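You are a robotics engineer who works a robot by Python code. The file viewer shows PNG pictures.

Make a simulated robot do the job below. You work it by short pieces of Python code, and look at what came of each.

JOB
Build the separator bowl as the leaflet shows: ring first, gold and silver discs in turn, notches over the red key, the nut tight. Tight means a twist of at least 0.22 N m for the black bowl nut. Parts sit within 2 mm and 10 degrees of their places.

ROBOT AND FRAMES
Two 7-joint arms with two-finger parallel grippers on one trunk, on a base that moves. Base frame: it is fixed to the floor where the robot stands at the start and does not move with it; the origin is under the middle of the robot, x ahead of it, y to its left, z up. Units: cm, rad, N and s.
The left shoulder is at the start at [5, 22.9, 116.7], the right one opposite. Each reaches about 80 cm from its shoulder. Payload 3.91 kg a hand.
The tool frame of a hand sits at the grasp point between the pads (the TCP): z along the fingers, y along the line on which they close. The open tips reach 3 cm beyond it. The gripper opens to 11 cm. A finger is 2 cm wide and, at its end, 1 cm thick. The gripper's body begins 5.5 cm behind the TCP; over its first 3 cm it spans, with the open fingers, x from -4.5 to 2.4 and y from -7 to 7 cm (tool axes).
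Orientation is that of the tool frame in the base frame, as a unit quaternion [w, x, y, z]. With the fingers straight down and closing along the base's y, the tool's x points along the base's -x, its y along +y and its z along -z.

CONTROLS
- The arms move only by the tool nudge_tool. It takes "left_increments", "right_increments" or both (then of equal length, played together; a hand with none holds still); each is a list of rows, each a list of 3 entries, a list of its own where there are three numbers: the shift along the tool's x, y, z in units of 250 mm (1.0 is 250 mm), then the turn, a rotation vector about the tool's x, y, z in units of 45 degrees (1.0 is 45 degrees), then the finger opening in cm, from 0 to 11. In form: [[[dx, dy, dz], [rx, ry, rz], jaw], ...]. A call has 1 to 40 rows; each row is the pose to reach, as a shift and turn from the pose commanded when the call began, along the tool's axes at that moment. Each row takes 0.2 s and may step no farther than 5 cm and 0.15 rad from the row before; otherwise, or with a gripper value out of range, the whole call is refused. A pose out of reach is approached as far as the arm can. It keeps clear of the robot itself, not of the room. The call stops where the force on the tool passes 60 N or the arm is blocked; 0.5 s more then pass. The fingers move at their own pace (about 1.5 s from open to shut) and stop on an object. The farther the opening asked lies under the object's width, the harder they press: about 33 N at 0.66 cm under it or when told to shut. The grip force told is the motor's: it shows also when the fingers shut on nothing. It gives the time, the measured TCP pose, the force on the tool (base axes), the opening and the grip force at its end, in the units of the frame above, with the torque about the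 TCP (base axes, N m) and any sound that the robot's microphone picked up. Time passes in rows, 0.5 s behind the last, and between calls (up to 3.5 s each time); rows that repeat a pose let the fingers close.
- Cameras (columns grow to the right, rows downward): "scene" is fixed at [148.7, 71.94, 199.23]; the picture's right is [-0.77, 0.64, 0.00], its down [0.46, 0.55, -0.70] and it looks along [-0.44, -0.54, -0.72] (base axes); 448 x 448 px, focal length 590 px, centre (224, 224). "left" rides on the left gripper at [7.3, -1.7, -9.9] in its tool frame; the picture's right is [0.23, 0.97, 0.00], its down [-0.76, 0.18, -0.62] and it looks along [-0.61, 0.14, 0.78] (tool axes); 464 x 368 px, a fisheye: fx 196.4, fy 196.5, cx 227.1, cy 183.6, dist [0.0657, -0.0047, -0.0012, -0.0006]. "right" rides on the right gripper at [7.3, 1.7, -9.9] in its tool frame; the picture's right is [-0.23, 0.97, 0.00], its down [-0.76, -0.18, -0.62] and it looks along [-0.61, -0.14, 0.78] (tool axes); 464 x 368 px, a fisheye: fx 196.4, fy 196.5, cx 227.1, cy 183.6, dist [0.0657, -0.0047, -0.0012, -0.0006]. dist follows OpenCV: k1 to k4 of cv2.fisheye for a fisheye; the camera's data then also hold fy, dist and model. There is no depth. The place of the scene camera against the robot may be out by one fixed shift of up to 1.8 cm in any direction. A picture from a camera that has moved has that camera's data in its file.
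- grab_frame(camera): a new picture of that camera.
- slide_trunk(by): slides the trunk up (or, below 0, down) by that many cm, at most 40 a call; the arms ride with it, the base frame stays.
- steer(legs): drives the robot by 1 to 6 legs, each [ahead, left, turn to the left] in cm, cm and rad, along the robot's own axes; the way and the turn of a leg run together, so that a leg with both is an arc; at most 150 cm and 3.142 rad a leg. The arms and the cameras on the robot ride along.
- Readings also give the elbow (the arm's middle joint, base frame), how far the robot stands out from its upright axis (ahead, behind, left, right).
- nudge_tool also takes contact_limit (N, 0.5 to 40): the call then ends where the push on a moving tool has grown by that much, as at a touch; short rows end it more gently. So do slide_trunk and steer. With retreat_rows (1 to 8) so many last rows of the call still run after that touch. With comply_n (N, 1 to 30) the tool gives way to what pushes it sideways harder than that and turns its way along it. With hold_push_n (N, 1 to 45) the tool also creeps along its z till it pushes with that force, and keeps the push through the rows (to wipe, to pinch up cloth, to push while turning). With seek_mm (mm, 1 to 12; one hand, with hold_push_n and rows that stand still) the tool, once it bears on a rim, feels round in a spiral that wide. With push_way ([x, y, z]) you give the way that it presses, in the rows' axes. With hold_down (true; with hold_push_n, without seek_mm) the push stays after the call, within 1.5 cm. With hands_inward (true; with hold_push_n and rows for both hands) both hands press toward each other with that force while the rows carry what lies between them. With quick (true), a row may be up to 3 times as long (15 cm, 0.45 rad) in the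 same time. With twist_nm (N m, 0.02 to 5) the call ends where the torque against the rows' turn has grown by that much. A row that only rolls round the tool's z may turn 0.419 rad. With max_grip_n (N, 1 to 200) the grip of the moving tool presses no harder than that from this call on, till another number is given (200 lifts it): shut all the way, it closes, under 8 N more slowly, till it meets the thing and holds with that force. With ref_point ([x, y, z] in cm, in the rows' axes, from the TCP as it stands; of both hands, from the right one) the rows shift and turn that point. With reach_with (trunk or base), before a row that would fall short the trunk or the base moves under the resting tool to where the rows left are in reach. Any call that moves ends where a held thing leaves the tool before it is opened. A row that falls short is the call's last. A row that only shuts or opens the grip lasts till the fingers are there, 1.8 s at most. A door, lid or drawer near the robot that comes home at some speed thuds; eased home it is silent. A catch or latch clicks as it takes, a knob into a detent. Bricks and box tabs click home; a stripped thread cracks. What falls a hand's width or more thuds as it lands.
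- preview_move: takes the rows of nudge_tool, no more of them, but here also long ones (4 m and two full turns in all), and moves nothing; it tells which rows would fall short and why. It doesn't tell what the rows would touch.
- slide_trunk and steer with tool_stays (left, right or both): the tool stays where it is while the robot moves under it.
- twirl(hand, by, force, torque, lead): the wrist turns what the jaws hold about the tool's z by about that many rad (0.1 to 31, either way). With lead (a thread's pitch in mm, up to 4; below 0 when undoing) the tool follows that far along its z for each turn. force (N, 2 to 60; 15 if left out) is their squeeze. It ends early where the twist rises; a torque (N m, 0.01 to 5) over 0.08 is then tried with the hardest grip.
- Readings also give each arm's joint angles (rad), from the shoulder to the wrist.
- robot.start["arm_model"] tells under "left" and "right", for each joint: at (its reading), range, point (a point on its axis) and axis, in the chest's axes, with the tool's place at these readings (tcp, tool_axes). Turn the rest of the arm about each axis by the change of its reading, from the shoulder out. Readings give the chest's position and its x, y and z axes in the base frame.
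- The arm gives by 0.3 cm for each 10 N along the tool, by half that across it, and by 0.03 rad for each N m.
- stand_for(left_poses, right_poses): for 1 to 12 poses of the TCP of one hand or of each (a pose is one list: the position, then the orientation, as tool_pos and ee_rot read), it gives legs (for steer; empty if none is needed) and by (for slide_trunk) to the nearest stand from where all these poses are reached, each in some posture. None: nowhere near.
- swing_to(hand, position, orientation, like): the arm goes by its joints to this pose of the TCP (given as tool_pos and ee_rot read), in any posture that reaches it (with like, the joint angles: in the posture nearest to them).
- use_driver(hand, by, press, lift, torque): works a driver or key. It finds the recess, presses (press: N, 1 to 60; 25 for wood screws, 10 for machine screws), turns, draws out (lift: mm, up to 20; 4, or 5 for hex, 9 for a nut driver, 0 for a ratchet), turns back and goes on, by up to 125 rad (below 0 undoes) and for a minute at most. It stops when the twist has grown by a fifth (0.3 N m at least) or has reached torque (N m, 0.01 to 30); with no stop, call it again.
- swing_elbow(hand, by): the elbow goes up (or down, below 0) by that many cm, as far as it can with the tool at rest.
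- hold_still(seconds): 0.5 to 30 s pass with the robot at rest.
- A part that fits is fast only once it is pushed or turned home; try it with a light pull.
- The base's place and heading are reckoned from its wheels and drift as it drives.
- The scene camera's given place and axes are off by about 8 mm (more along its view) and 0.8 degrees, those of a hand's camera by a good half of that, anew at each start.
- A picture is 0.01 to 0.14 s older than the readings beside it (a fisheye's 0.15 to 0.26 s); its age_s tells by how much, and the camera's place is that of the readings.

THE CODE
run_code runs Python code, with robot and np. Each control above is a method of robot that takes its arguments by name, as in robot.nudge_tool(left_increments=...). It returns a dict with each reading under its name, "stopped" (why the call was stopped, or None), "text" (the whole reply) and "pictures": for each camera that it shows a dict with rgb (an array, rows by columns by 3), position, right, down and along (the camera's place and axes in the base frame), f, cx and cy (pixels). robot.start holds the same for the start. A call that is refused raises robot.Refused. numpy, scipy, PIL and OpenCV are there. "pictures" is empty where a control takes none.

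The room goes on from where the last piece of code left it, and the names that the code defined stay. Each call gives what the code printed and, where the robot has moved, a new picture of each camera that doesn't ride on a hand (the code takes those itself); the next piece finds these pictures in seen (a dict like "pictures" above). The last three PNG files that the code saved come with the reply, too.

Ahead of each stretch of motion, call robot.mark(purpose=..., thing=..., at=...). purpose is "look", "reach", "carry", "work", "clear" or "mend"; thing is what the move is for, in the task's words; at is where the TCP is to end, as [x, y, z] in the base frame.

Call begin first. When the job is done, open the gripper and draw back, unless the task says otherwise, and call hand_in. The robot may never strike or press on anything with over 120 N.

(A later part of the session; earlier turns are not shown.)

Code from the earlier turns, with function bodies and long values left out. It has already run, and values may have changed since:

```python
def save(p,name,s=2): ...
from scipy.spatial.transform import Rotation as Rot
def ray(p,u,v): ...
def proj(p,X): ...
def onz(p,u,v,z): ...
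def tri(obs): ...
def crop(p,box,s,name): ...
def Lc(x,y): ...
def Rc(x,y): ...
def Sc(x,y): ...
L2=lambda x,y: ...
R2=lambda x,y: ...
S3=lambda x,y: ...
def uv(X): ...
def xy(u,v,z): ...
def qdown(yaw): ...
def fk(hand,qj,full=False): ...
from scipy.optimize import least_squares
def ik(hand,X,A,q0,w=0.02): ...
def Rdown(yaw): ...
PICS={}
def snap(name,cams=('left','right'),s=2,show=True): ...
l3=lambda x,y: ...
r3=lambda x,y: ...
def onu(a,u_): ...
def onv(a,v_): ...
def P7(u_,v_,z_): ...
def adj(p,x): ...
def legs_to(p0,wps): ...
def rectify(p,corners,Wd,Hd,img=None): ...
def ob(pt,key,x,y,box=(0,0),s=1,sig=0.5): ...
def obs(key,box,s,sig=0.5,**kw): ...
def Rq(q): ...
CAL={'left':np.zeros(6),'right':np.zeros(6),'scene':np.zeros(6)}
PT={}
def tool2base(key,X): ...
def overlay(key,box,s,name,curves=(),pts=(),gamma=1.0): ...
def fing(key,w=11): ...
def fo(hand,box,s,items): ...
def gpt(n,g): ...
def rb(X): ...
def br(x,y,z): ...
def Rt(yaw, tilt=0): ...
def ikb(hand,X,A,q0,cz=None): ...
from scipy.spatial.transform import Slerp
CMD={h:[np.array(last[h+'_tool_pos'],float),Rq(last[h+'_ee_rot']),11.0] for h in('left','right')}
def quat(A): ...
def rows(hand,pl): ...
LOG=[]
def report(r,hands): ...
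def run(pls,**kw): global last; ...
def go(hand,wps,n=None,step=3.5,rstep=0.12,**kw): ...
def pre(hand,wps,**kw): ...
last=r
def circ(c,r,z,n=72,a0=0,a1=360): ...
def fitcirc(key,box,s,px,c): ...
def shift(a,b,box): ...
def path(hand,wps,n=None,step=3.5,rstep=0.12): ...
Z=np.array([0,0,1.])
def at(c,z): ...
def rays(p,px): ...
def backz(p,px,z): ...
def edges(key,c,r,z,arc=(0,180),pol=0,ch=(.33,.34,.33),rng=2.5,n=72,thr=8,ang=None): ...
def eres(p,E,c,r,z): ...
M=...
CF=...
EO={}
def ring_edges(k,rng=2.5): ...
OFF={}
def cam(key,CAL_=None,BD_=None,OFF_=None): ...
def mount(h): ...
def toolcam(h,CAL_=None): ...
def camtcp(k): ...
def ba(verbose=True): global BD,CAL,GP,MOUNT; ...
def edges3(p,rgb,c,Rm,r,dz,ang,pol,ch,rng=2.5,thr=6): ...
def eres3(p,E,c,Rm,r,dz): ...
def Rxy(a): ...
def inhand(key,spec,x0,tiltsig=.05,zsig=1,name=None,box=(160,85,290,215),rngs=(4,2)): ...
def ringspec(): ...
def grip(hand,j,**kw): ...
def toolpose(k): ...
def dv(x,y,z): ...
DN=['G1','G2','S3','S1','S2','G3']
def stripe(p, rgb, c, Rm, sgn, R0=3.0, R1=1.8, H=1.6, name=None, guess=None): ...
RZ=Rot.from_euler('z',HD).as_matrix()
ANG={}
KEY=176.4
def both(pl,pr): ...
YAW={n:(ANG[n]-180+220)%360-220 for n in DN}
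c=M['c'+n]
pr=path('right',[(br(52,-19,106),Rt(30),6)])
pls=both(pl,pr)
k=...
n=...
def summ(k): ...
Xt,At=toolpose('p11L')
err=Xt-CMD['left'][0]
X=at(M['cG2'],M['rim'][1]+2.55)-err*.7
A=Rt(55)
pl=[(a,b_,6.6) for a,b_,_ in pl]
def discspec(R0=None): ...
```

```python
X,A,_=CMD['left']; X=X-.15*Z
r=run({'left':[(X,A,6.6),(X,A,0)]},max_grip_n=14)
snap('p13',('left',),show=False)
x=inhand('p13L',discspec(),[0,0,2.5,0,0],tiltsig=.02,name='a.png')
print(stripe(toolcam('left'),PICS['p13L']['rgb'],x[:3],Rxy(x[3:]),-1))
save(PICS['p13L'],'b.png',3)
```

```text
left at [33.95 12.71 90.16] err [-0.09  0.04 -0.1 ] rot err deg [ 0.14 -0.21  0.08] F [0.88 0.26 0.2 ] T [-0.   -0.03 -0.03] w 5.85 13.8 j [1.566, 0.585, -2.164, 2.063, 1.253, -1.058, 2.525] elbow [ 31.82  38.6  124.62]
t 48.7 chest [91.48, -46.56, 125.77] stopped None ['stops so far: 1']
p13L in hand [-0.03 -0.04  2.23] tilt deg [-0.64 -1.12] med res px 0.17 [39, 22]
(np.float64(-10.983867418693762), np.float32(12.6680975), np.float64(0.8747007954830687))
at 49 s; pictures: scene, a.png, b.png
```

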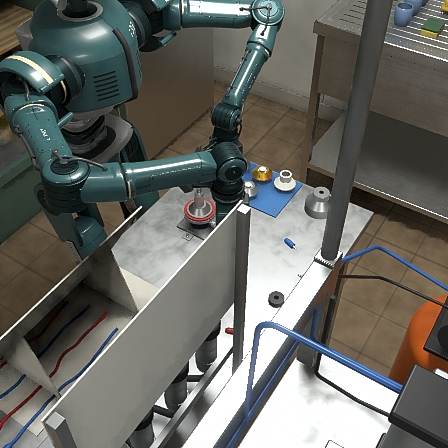

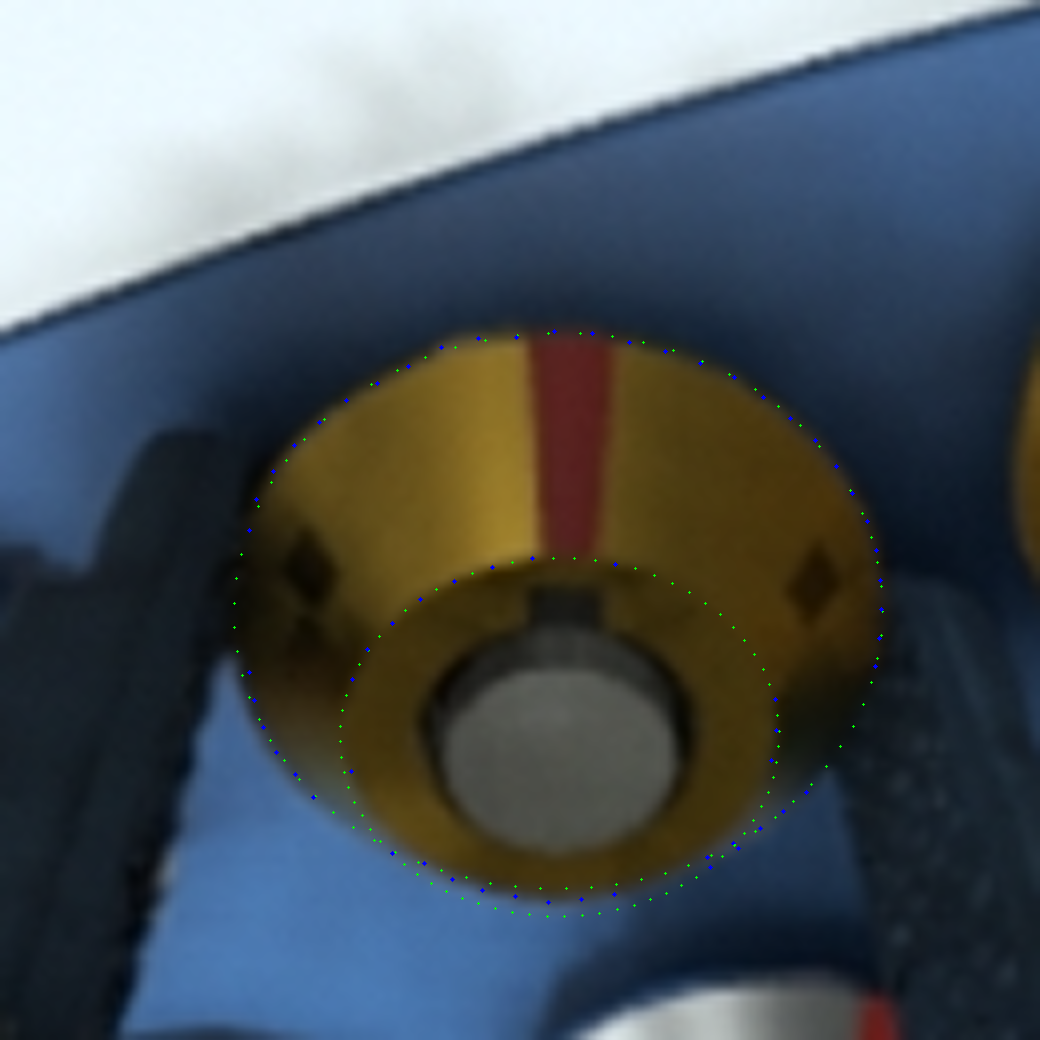

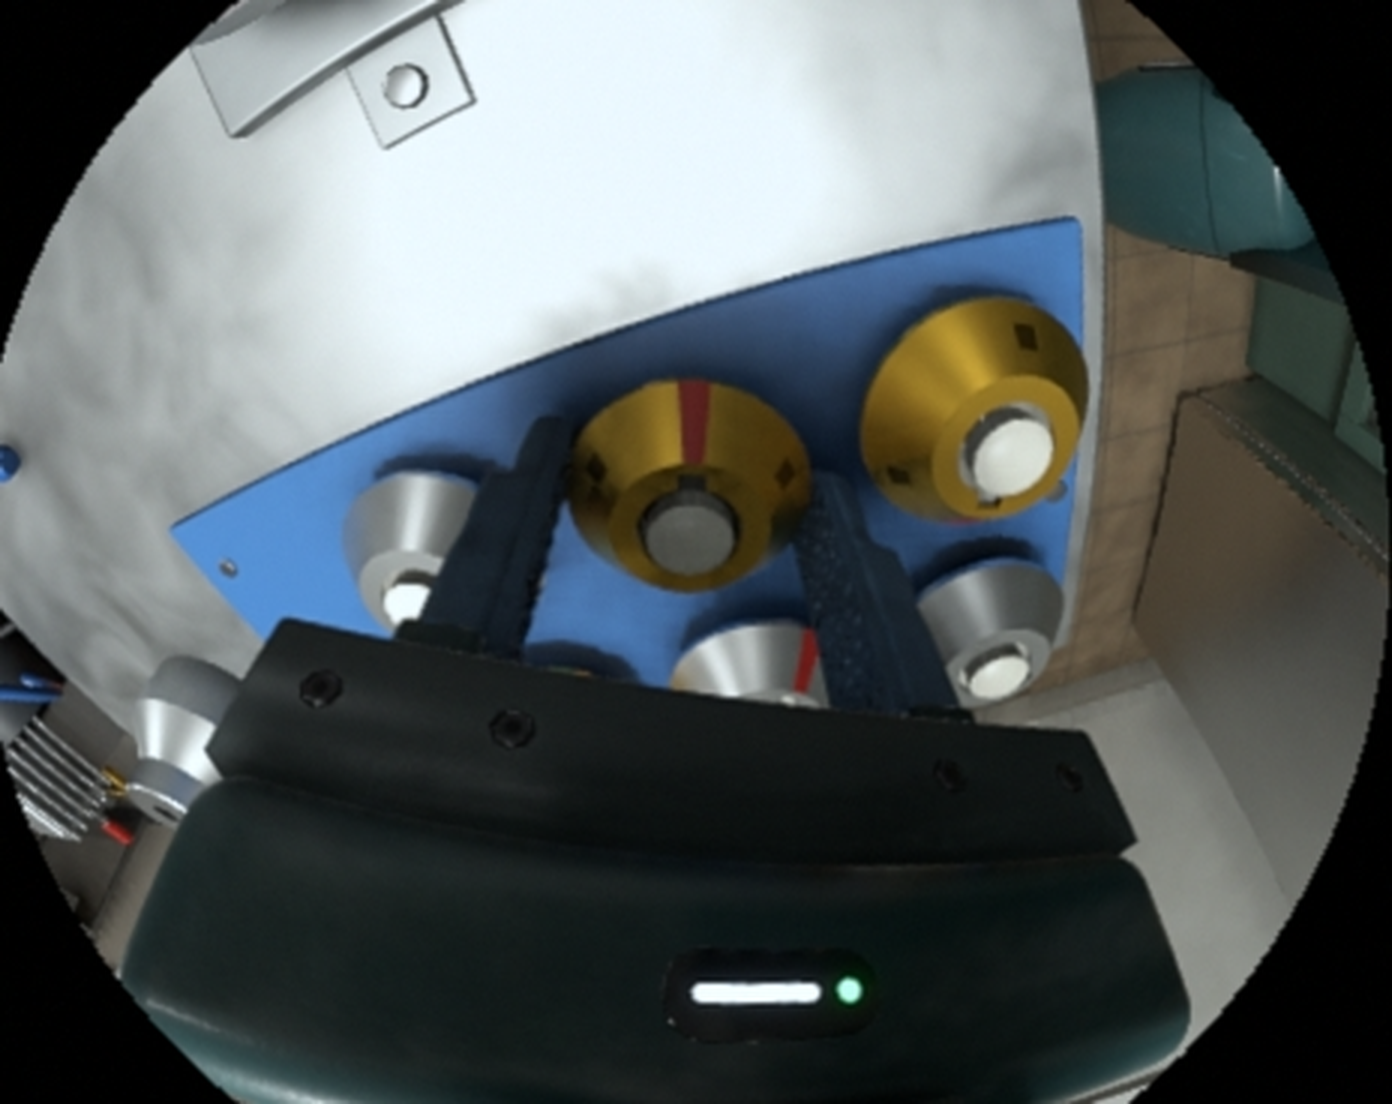

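```python
def carry(c,yaw0,yaw1,xd,zend=99.0,ztop=104.0):
    b=M['bc']; X=CMD['left'][0]; d=(b-X[:2]); L_=np.linalg.norm(d); d/=L_
    A1=Rt(yaw1); off=-A1@[xd[0],xd[1],0]+BIAS
    w=[(X+2.6*Z,Rt(yaw0),0),(at(b-d*5.5,ztop-.3),Rt(yaw0+(yaw1-yaw0)*.85),0),(at(b,ztop-.2)+off,A1,0),(at(b,zend)+off,A1,0)]
    if abs(yaw1-yaw0)>120: w.insert(1,((w[0][0]+w[1][0])/2,Rt(yaw0+(yaw1-yaw0)*.425),0))
    return w
BIAS=dv(0,-.08,0)
robot.mark(purpose='carry',thing='gold disc',at=at(M['bc'],95).tolist())
w=carry(c,55,-14.6,x); pre('left',w,step=2.5)
go('left',w,step=2.5)
snap('p14',s=3)
x=inhand('p14L',discspec(),[0,0,2.3,0,0],tiltsig=.02,name='a.png')
print(stripe(toolcam('left'),PICS['p14L']['rgb'],x[:3],Rxy(x[3:]),-1,guess=0))
```

```text
preview every row is in reach
left at [35.77 -3.91 99.02] err [0.05 0.12 0.02] rot err deg [-0.   -0.26  0.17] F [ 0.12  0.27 -0.  ] T [-0.02 -0.   -0.03] w 5.85 12.8 j [1.693, 0.108, -1.936, 1.791, 1.613, -1.203, 1.401] elbow [ 35.71  24.15 128.51]
t 53.1 chest [91.41, -46.57, 125.74] stopped None ['stops so far: 1']
p14L in hand [ 0.01 -0.03  2.4 ] tilt deg [-0.63  1.63] med res px 0.21 [26, 27]
(np.float64(-11.310830602296164), np.float32(13.507001), np.float64(0.8961626332570694))
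at 53 s; pictures: scene, p14L.png, p14R.png, a.png
```

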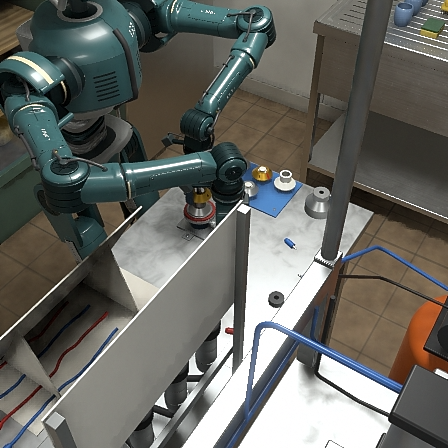

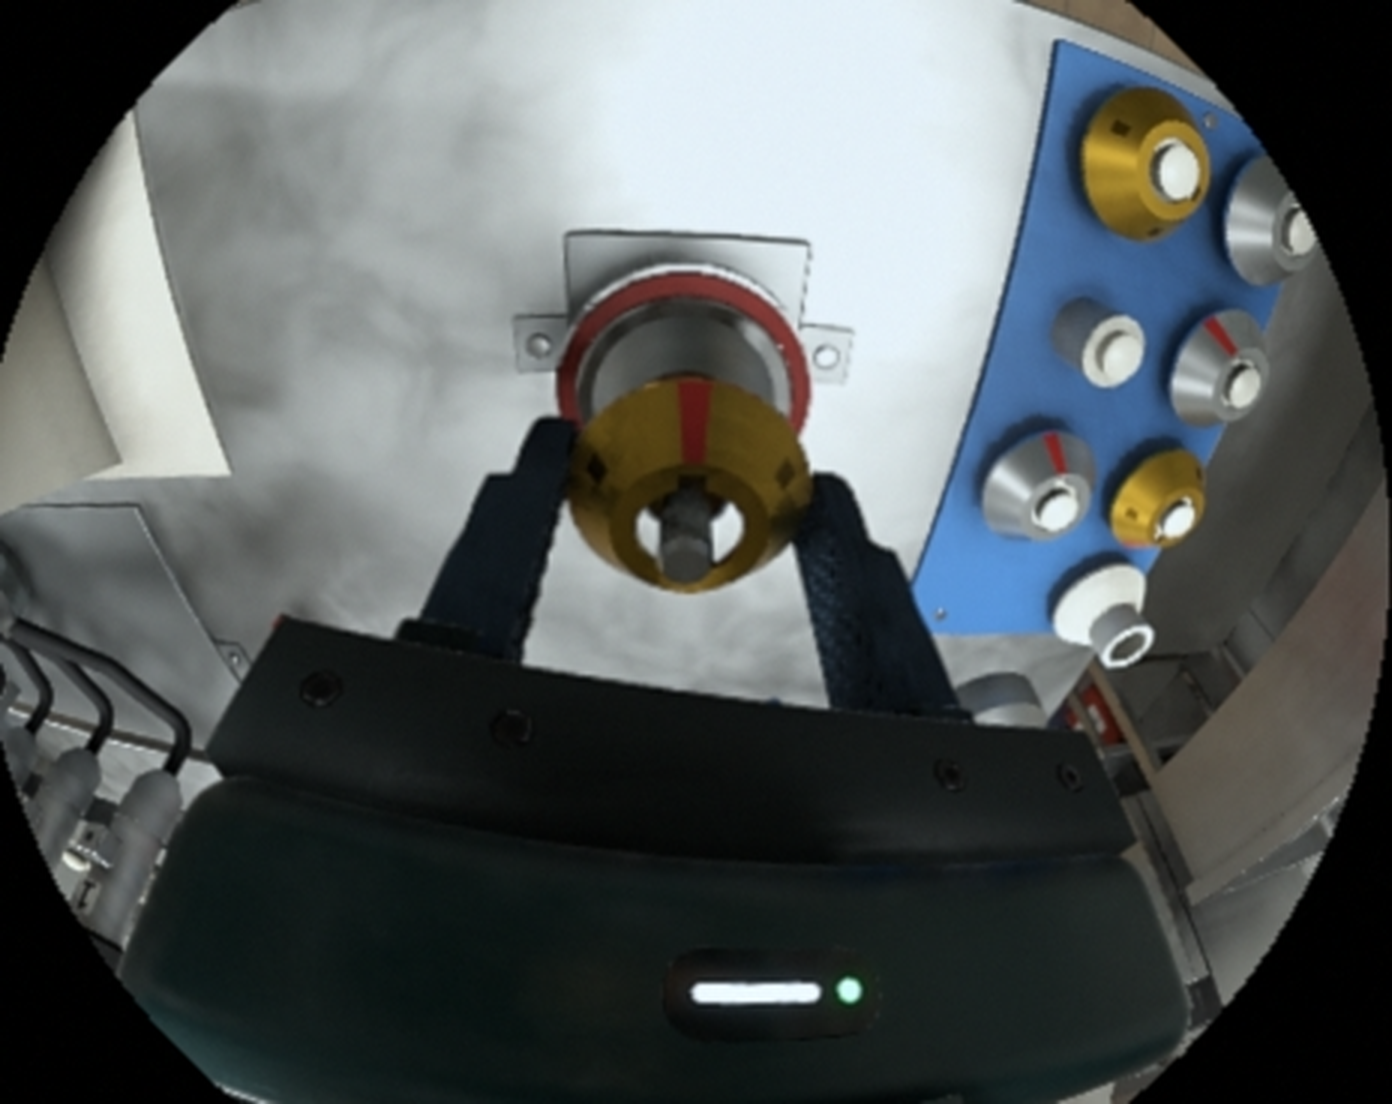

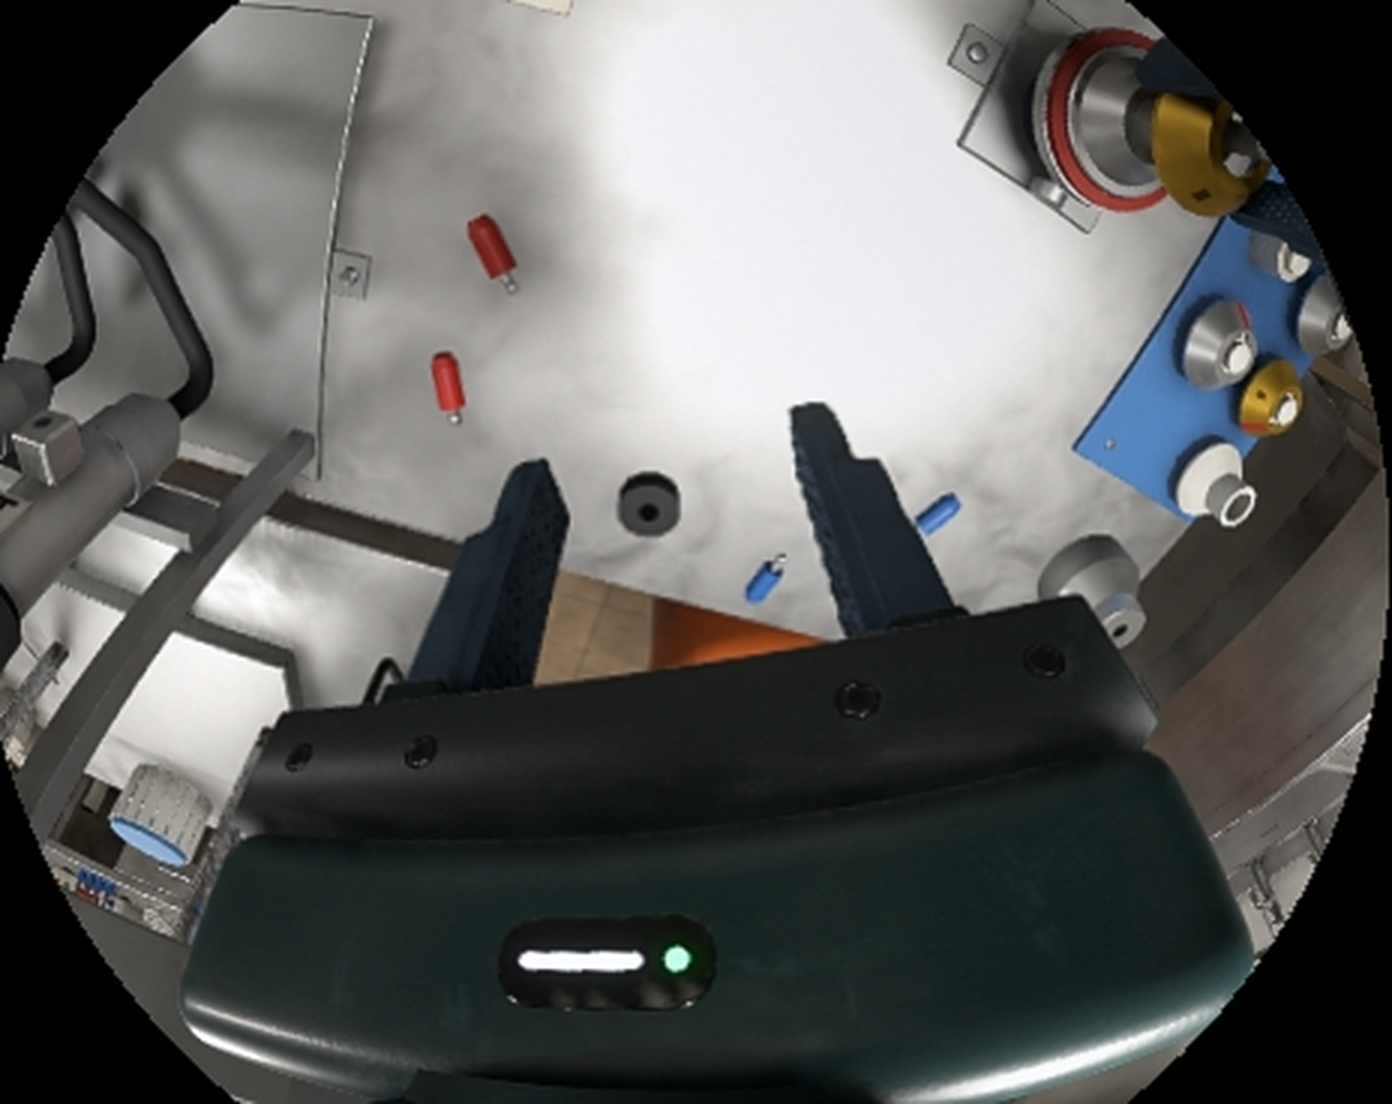

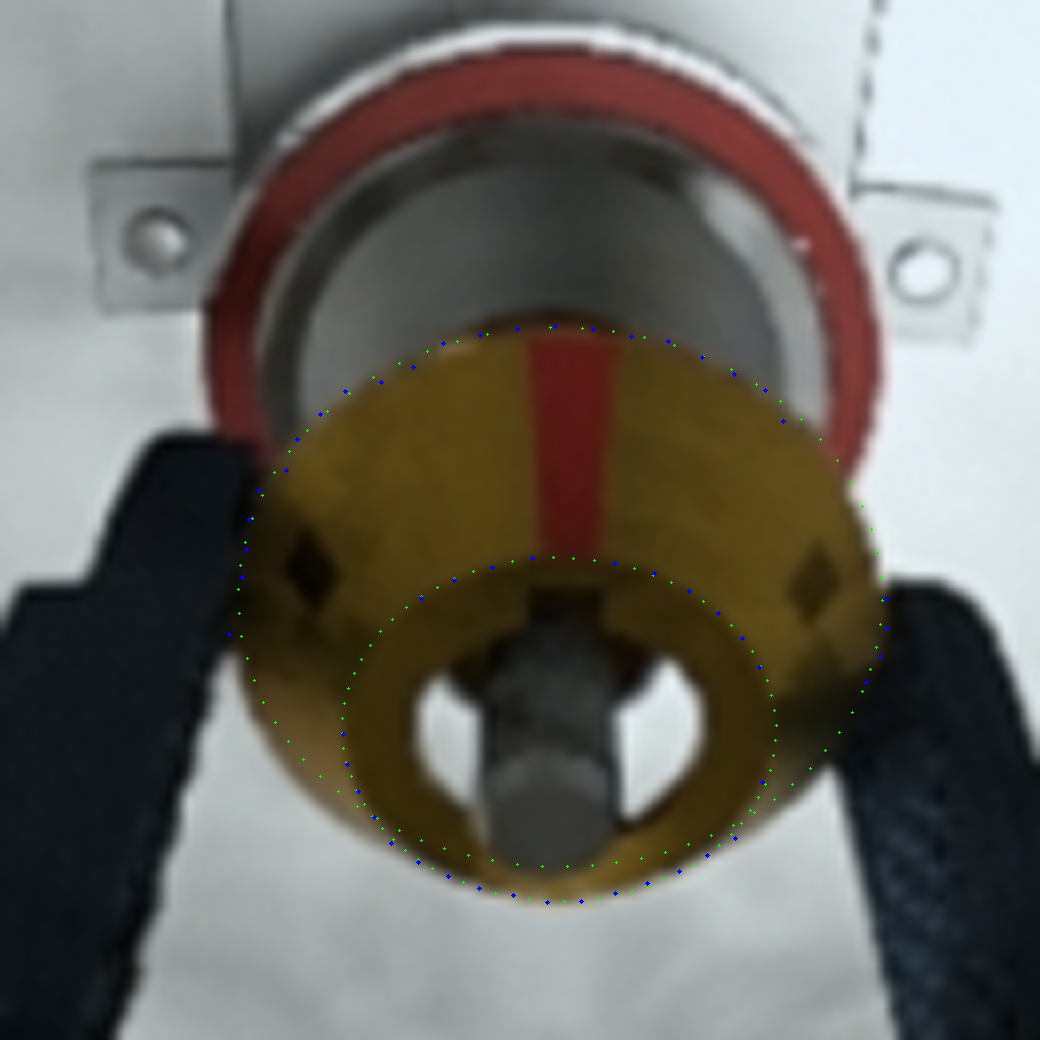

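```python
k='p14L'
obs(k,(160,85),8,tab1=(158,241),tab2=(925,271),sp=(550,830))
obs(k,(0,0),3,plC=(566,236),plA=(809,244),mcC=(1057,40),ms1=(940,614),ms2=(1210,122),tray=(235,661))
obs('p13L',(0,0),3,tab2=(405,87),ms1=(229,568),mcA=(170,530),mcC=(1080,217))
EO[k,'coneB']=edges(k,*CF['coneB'](M),arc=(10,85),pol=0,rng=2,thr=3,n=48)
EO['p13L','rimG1']=edges('p13L',*CF['rimG1'](M),arc=(0,110),pol=-1,ch=(1,0,-.55),rng=2.5,n=36,thr=4)
M['rs']=np.r_[M['bc'],90.95]
CF['rsN']=lambda M:(M['rs'][:2],M['ringd'][0],M['rs'][2])
for kk in(k,'p10R','p11R'): EO[kk,'rsN']=edges(kk,*CF['rsN'](M),arc=(0,70),pol=-1,ch=(1,-.6,-.4),rng=2,thr=3,n=48)
EO['p11R','rsN']=np.zeros((0,3))
ba(False);summ(k);print(rb(M['rs']),PT['sp'])
Xt,At=toolpose(k)
H=M['dtop'][1]-M['rim'][1]
t=toolcam('left')
def backt(px,z,box=(160,85),s=8,h='left'): return backz(toolcam(h),np.array(px)/s-.5+box,z)
for z_ in(0.55,0.7,.85): print('hole edge pts',backt([(415,720),(705,720),(460,810),(665,800),(440,670),(675,660),(530,590),(603,590)],z_)[:,:2].tolist().__repr__()[:0], least_squares(lambda v:np.linalg.norm(backt([(415,720),(705,720),(450,790),(665,800),(435,672),(678,662)],z_)[:,:2]-v[:2],axis=1)-v[2],[0,0,1.2]).x)
print('tool',rb(Xt),'cmd',rb(CMD['left'][0]),'spindle in tool',At.T@(at(M['bc'],98.3)-Xt),'key in tool deg',np.degrees(np.arctan2(*(At.T@RZ@[np.cos(np.radians(KEY)),np.sin(np.radians(KEY)),0])[1::-1])))
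```

```text
[-0.254 -0.258  0.009  0.001  0.002  0.002] [ 0.043  0.074 -0.151 -0.006  0.012 -0.002] OFF [ 0.002  0.055  0.007  0.    -0.     0.   ] bowl [35.716 -3.999 -0.005] [ 2.94  87.917] [ 1.789 89.609] [ 2.827 91.749] [ 1.704 93.199]
[35.79 -3.98 91.19] [ 80.3  -12.5   99.51]
hole edge pts  [ 0.22 -0.09  1.14]
hole edge pts  [ 0.11 -0.06  1.16]
hole edge pts  [ 0.01 -0.04  1.18]
tool [35.8  -3.85 98.99] cmd [35.72 -4.02 99.  ] spindle in tool [ 0.03 -0.15  0.69] key in tool deg -10.807658095983564
at 53 s; pictures: none, as the robot has not moved
```

```python
X,A,_=CMD['left']; X1=X+A@[0,-.11,0]
r=go('left',[(at(X1,98.3),A,0),(at(X1,94.9),A,0)],n=10,contact_limit=4)
snap('p15',('left',),show=False)
crop(PICS['p15L'],(160,85,290,235),8,'a.png')
```

```text
left at [35.85 -4.   97.95] err [0.15 0.13 3.05] rot err deg [-0.   -0.26  0.17] F [ 0.08 -0.8   0.3 ] T [ 0.01 -0.04  0.  ] w 5.85 12.3 j [1.669, 0.098, -1.946, 1.775, 1.59, -1.192, 1.405] elbow [ 36.4   23.77 128.13]
t 54.6 chest [91.4, -46.59, 125.73] stopped stopped in row 5 (left hand): the force on the tool changed by as much as was asked; the commanded pose now lies on the row's line, as far along as the tool got ['stops so far: 1', "stopped in row 5 (left hand): the force on the tool changed by as much as was asked; the commanded pose now lies on the row's line, as far along as the tool got"]
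at 55 s; pictures: scene, a.png
```

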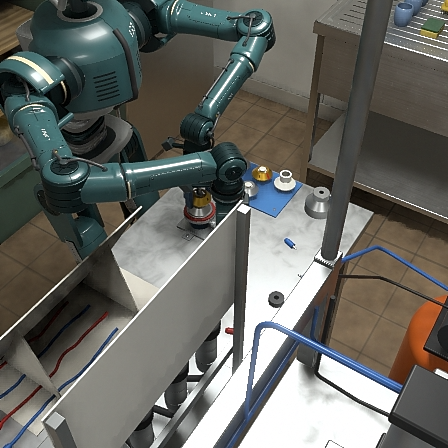

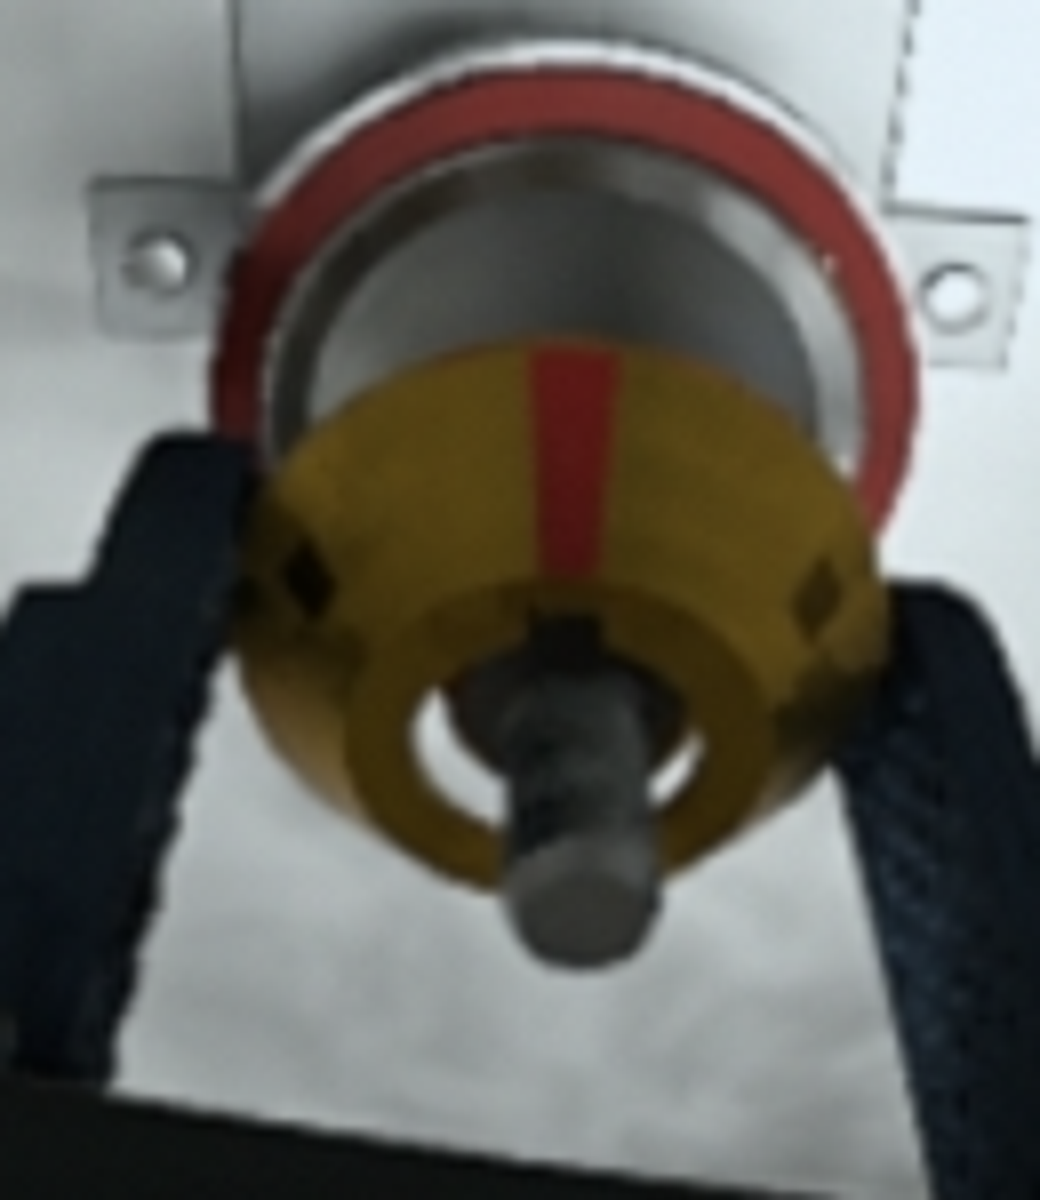

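```python
snap('p15',('right',),show=False)
k='p15L'
obs(k,(160,85),8,tab1=(160,263),tab2=(953,296),sp=(583,922))
EO[k,'coneB']=edges(k,*CF['coneB'](M),arc=(10,85),pol=0,rng=2.5,thr=3,n=48)
EO[k,'rsN']=edges(k,*CF['rsN'](M),arc=(0,70),pol=-1,ch=(1,-.6,-.4),rng=2.5,thr=3,n=48)
ba(False);summ(k)
Xt,At=toolpose(k)
print('tool',rb(Xt),'spindle in tool',At.T@(at(M['bc'],97.1)-Xt))
def featfit(k,box,s,ridge,x0,sig=(1,.05,.08,.01,1)):
    t=toolcam(PICS[k]['cam'])
    def f(v):
        o=[]
        for r_,dz,px in ridge:
            E=np.c_[np.array(px)/s-.5+box,np.full(len(px),14.)]; o.append(eres3(t,E,v[:3],Rxy(v[3:]),r_,dz)/.4)
        return np.r_[np.concatenate(o),(v-x0)/sig]
    s_=least_squares(f,x0);print(k,s_.x[:3],np.degrees(s_.x[3:]),'hole',s_.x[:3]+Rxy(s_.x[3:])@[0,0,-1.65],s_.fun.round(1));return s_.x
featfit('p14L',(160,85),8,[(2.97,0,[(570,332),(440,348),(330,410),(700,358),(800,440),(862,520),(245,680),(290,775),(340,825),(800,798)]),(1.79,-1.65,[(570,562),(460,580),(380,640),(343,730),(400,848),(480,888),(560,902),(660,882),(740,820),(776,735),(690,603)])],np.array([0,0,2.3,0,0]))
featfit('p15L',(160,85),8,[(2.97,0,[(570,343),(440,358),(330,420),(700,368),(800,447),(862,528),(245,678),(290,768),(340,815),(800,797)]),(1.79,-1.65,[(570,578),(460,597),(380,660),(343,745),(400,848),(480,887),(680,872),(740,825),(776,750),(690,620)])],np.array([0,0,2.3,0,0]))
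for kk,nm in(('p14R','a.png'),('p15R','b.png')): overlay(kk,(340,0,440,85),10,nm,gamma=.7)
overlay('p15L',(185,120,277,215),11,'c.png',gamma=.55)
```

```text
[-0.255 -0.255  0.003  0.001  0.003  0.002] [ 0.05   0.073 -0.146 -0.007  0.012 -0.002] OFF [ 0.037 -0.015  0.051 -0.    -0.    -0.   ] bowl [35.722 -3.987 -0.005] [ 2.94 87.92] [ 1.789 89.612] [ 2.828 91.741] [ 1.704 93.191]
tool [35.84 -4.05 97.93] spindle in tool [0.11 0.05 0.83]
p14L [-0.14 -0.03  2.42] [-0.11 -0.96] hole [-0.11 -0.04  0.77] [ 0.6  1.4  0.9  1.2 -2.4  0.4 -1.   1.3  2.5  2.8 -1.6 -1.  -1.  -0.
 -1.1 -3.  -2.2 -1.2 -0.8  0.9 -2.6 -0.1 -0.7  1.4 -0.2 -0. ]
p15L [-0.18 -0.01  2.44] [0.01 1.75] hole [-0.23 -0.01  0.79] [ 0.5  1.5  0.8  1.1 -2.4 -0.3 -0.1  1.5  1.8  3.1 -1.1 -1.1 -1.9  0.4
 -1.9 -4.3 -2.4 -0.8  1.4 -2.7 -0.2 -0.2  1.8  0.   0. ]
at 55 s; pictures: a.png, b.png, c.png
```

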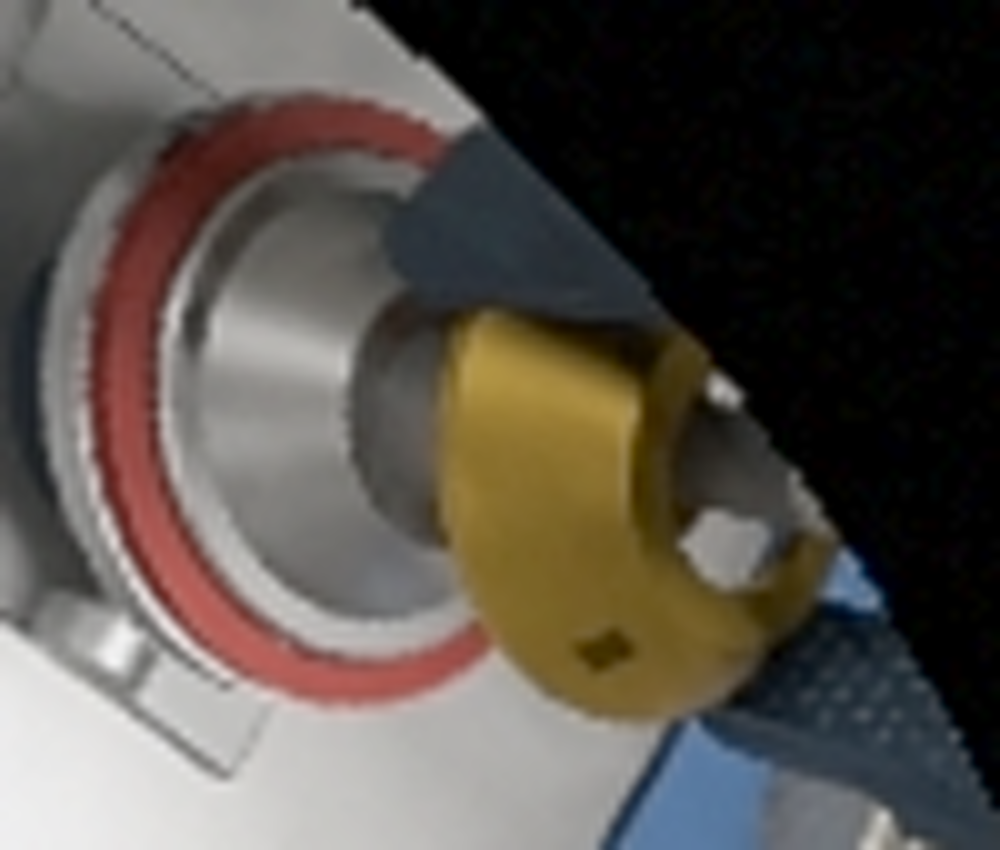

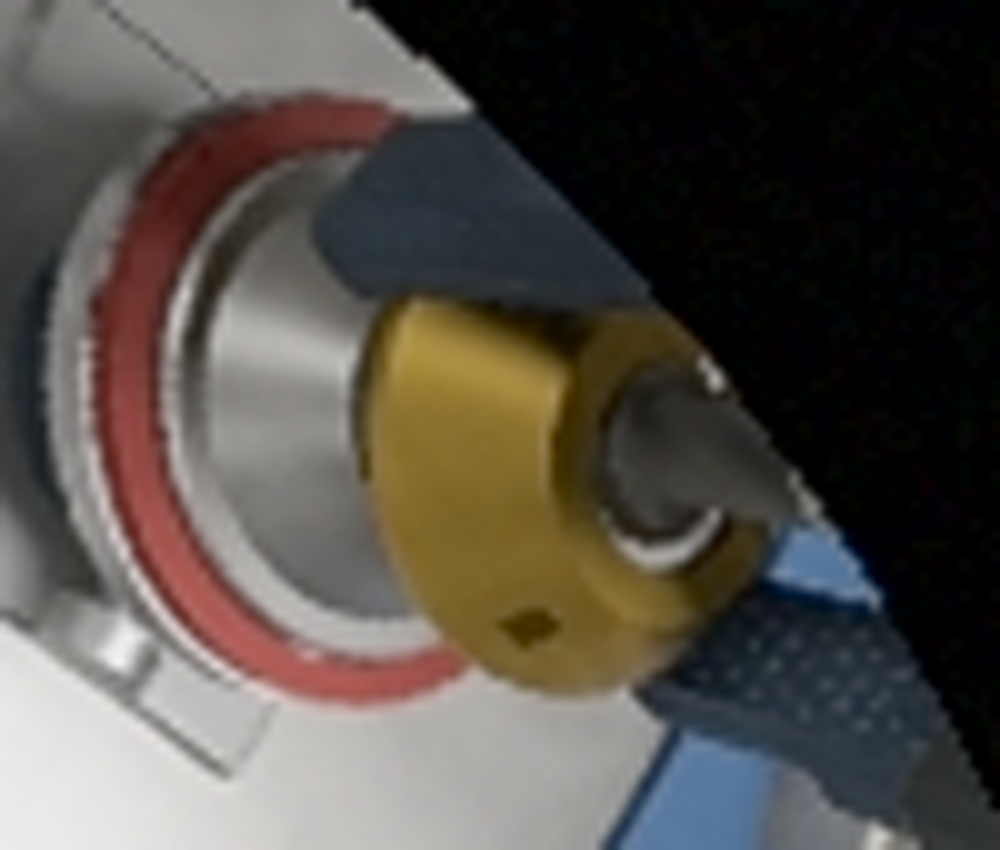

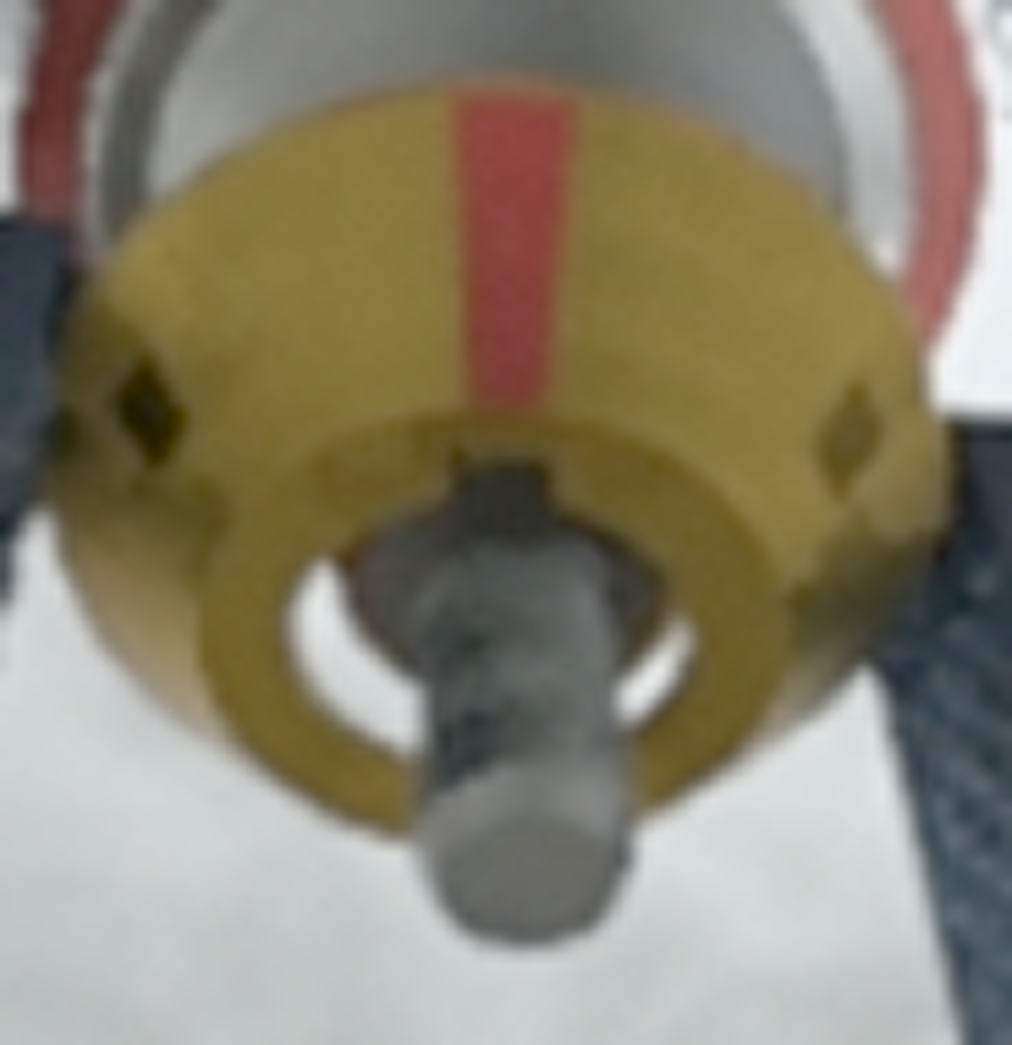

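```python
Xt13,At13=toolpose('p13L');print('disc in tool at grip',At13.T@(at(M['cG2'],M['rim'][1])-Xt13))
CMD['left']=[at(X1,97.95),A,0]
X2=X1+A@[.29,.06,0]
robot.mark(purpose='carry',thing='gold disc',at=at(X2,94.9).tolist())
def run(pls,**kw):
    global last
    old={h:list(CMD[h]) for h in pls}
    r=robot.nudge_tool(**{h+'_increments':rows(h,pl) for h,pl in pls.items()},**kw); last=r; LOG.append(r)
    for h,pl in pls.items(): CMD[h]=list(pl[-1])
    report(r,pls)
    if 'hold_push_n' in kw or 'comply_n' in kw:
        for h in pls: CMD[h][0]=np.array(r[h+'_tool_pos'],float)
    elif r['stopped']:
        for h,pl in pls.items():
            Q=np.array([old[h][0]]+[p[0] for p in pl]); t=np.linspace(0,len(pl),50*len(pl)); Qi=np.c_[[np.interp(t,np.arange(len(Q)),Q[:,i]) for i in range(3)]].T
            i=np.linalg.norm(Qi-r[h+'_tool_pos'],axis=1).argmin(); CMD[h][0]=Qi[i]
            CMD[h][1]=Slerp(np.arange(len(Q)),Rot.from_matrix([old[h][1]]+[p[1] for p in pl]))(t[i]).as_matrix()
    return r
r=go('left',[(at(X2,98.0),A,0),(at(X2,94.9),A,0)],n=11,contact_limit=5)
snap('p16',show=False)
overlay('p16L',(160,85,290,235),8,'a.png',gamma=.6);overlay('p16R',(340,0,440,85),10,'b.png',gamma=.7)
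```

```text
disc in tool at grip [-0.04 -0.05  2.28]
left at [35.51 -3.91 94.76] err [ 0.08  0.09 -0.14] rot err deg [-0.06 -0.41  0.17] F [ 3.77 -0.16  2.  ] T [-0.03 -0.04  0.02] w 5.85 13.0 j [1.609, 0.086, -1.991, 1.756, 1.522, -1.154, 1.422] elbow [ 36.21  23.61 125.84]
t 57.2 chest [91.4, -46.55, 125.74] stopped None ['stops so far: 1']
at 57 s; pictures: scene, a.png, b.png
```

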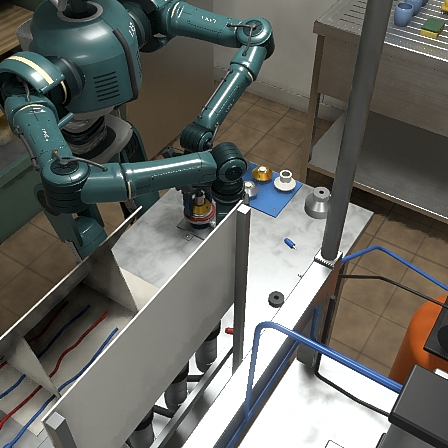

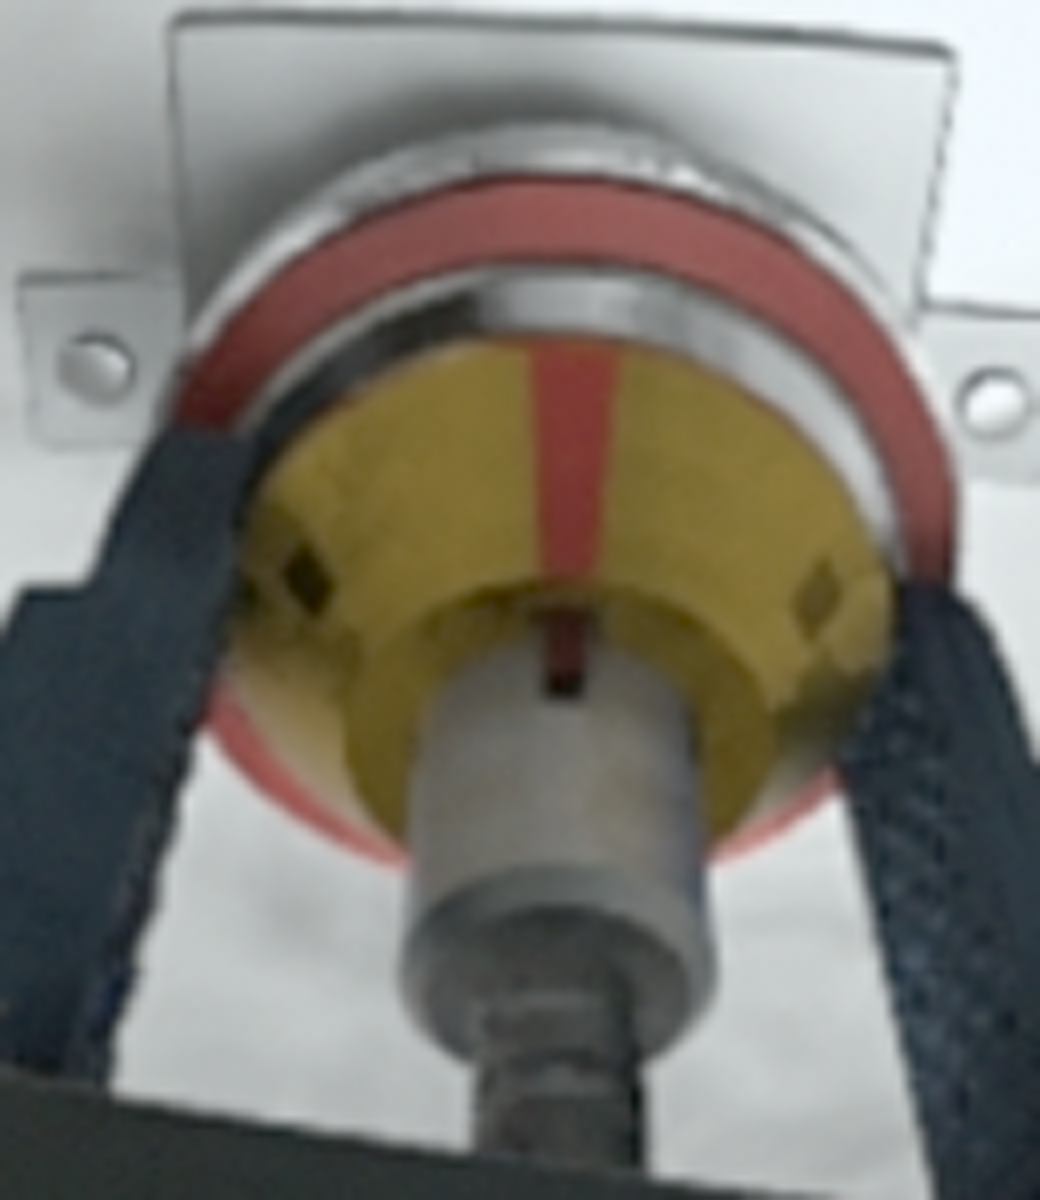

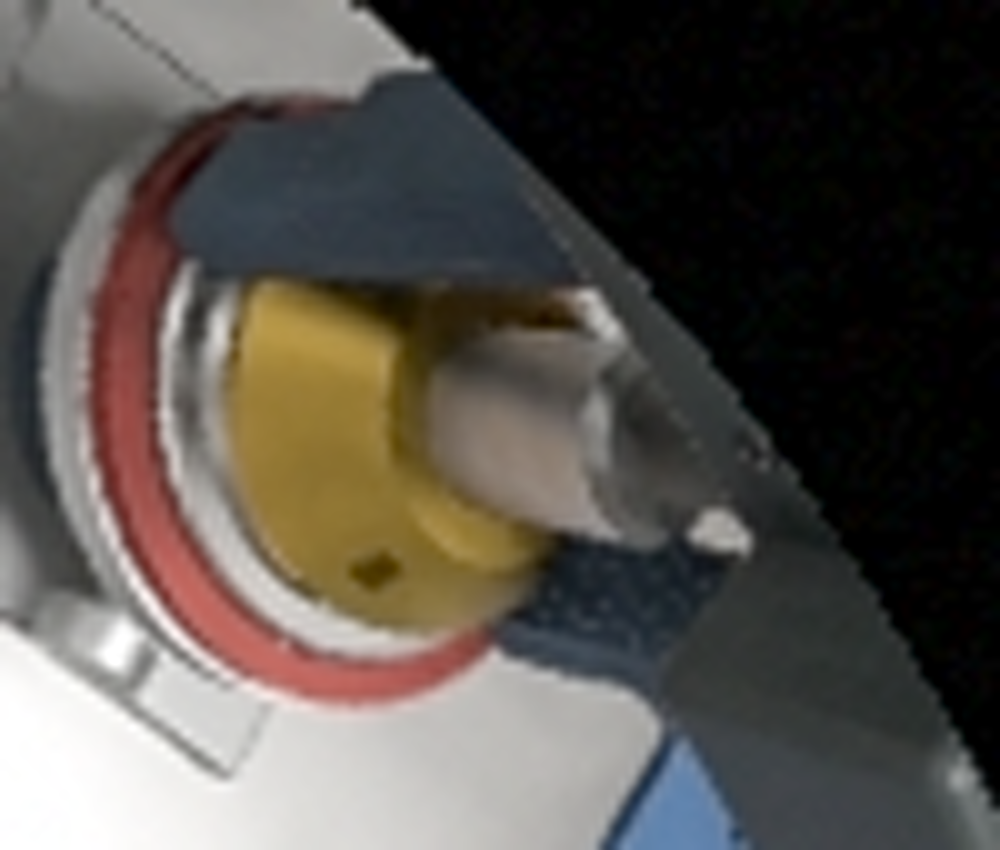

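```python
X,A,_=CMD['left']
robot.mark(purpose='clear',thing='gold disc',at=at(X,104).tolist())
grip('left',6.8)
go('left',[(at(X,103.8),A,6.8)],step=3)
snap('p17',show=False)
overlay('p17L',(180,65,280,165),10,'a.png',gamma=.8);overlay('p17R',(340,0,440,85),10,'b.png',[circ(M['bc'],3.0,91.8),circ(M['bc'],1.75,93.45)],gamma=.8)
```

```text
left at [35.49 -3.91 94.74] err [ 0.06  0.08 -0.16] rot err deg [-0.   -0.26  0.01] F [-0.42 -0.69  0.2 ] T [ 0.02  0.05 -0.  ] w 6.84 0.0 j [1.607, 0.086, -1.99, 1.754, 1.525, -1.155, 1.419] elbow [ 36.21  23.61 125.84]
t 58.2 chest [91.41, -46.58, 125.73] stopped None ['stops so far: 1']
left at [ 35.54  -3.98 103.78] err [ 0.11  0.02 -0.02] rot err deg [ 0.26 -0.    0.01] F [-0.21 -0.46 -0.2 ] T [ 0.02 -0.03 -0.  ] w 6.84 0.1 j [1.758, 0.131, -1.845, 1.82, 1.693, -1.292, 1.395] elbow [ 35.73  25.22 130.93]
t 60.1 chest [91.4, -46.58, 125.79] stopped None ['stops so far: 1']
at 60 s; pictures: scene, a.png, b.png
```

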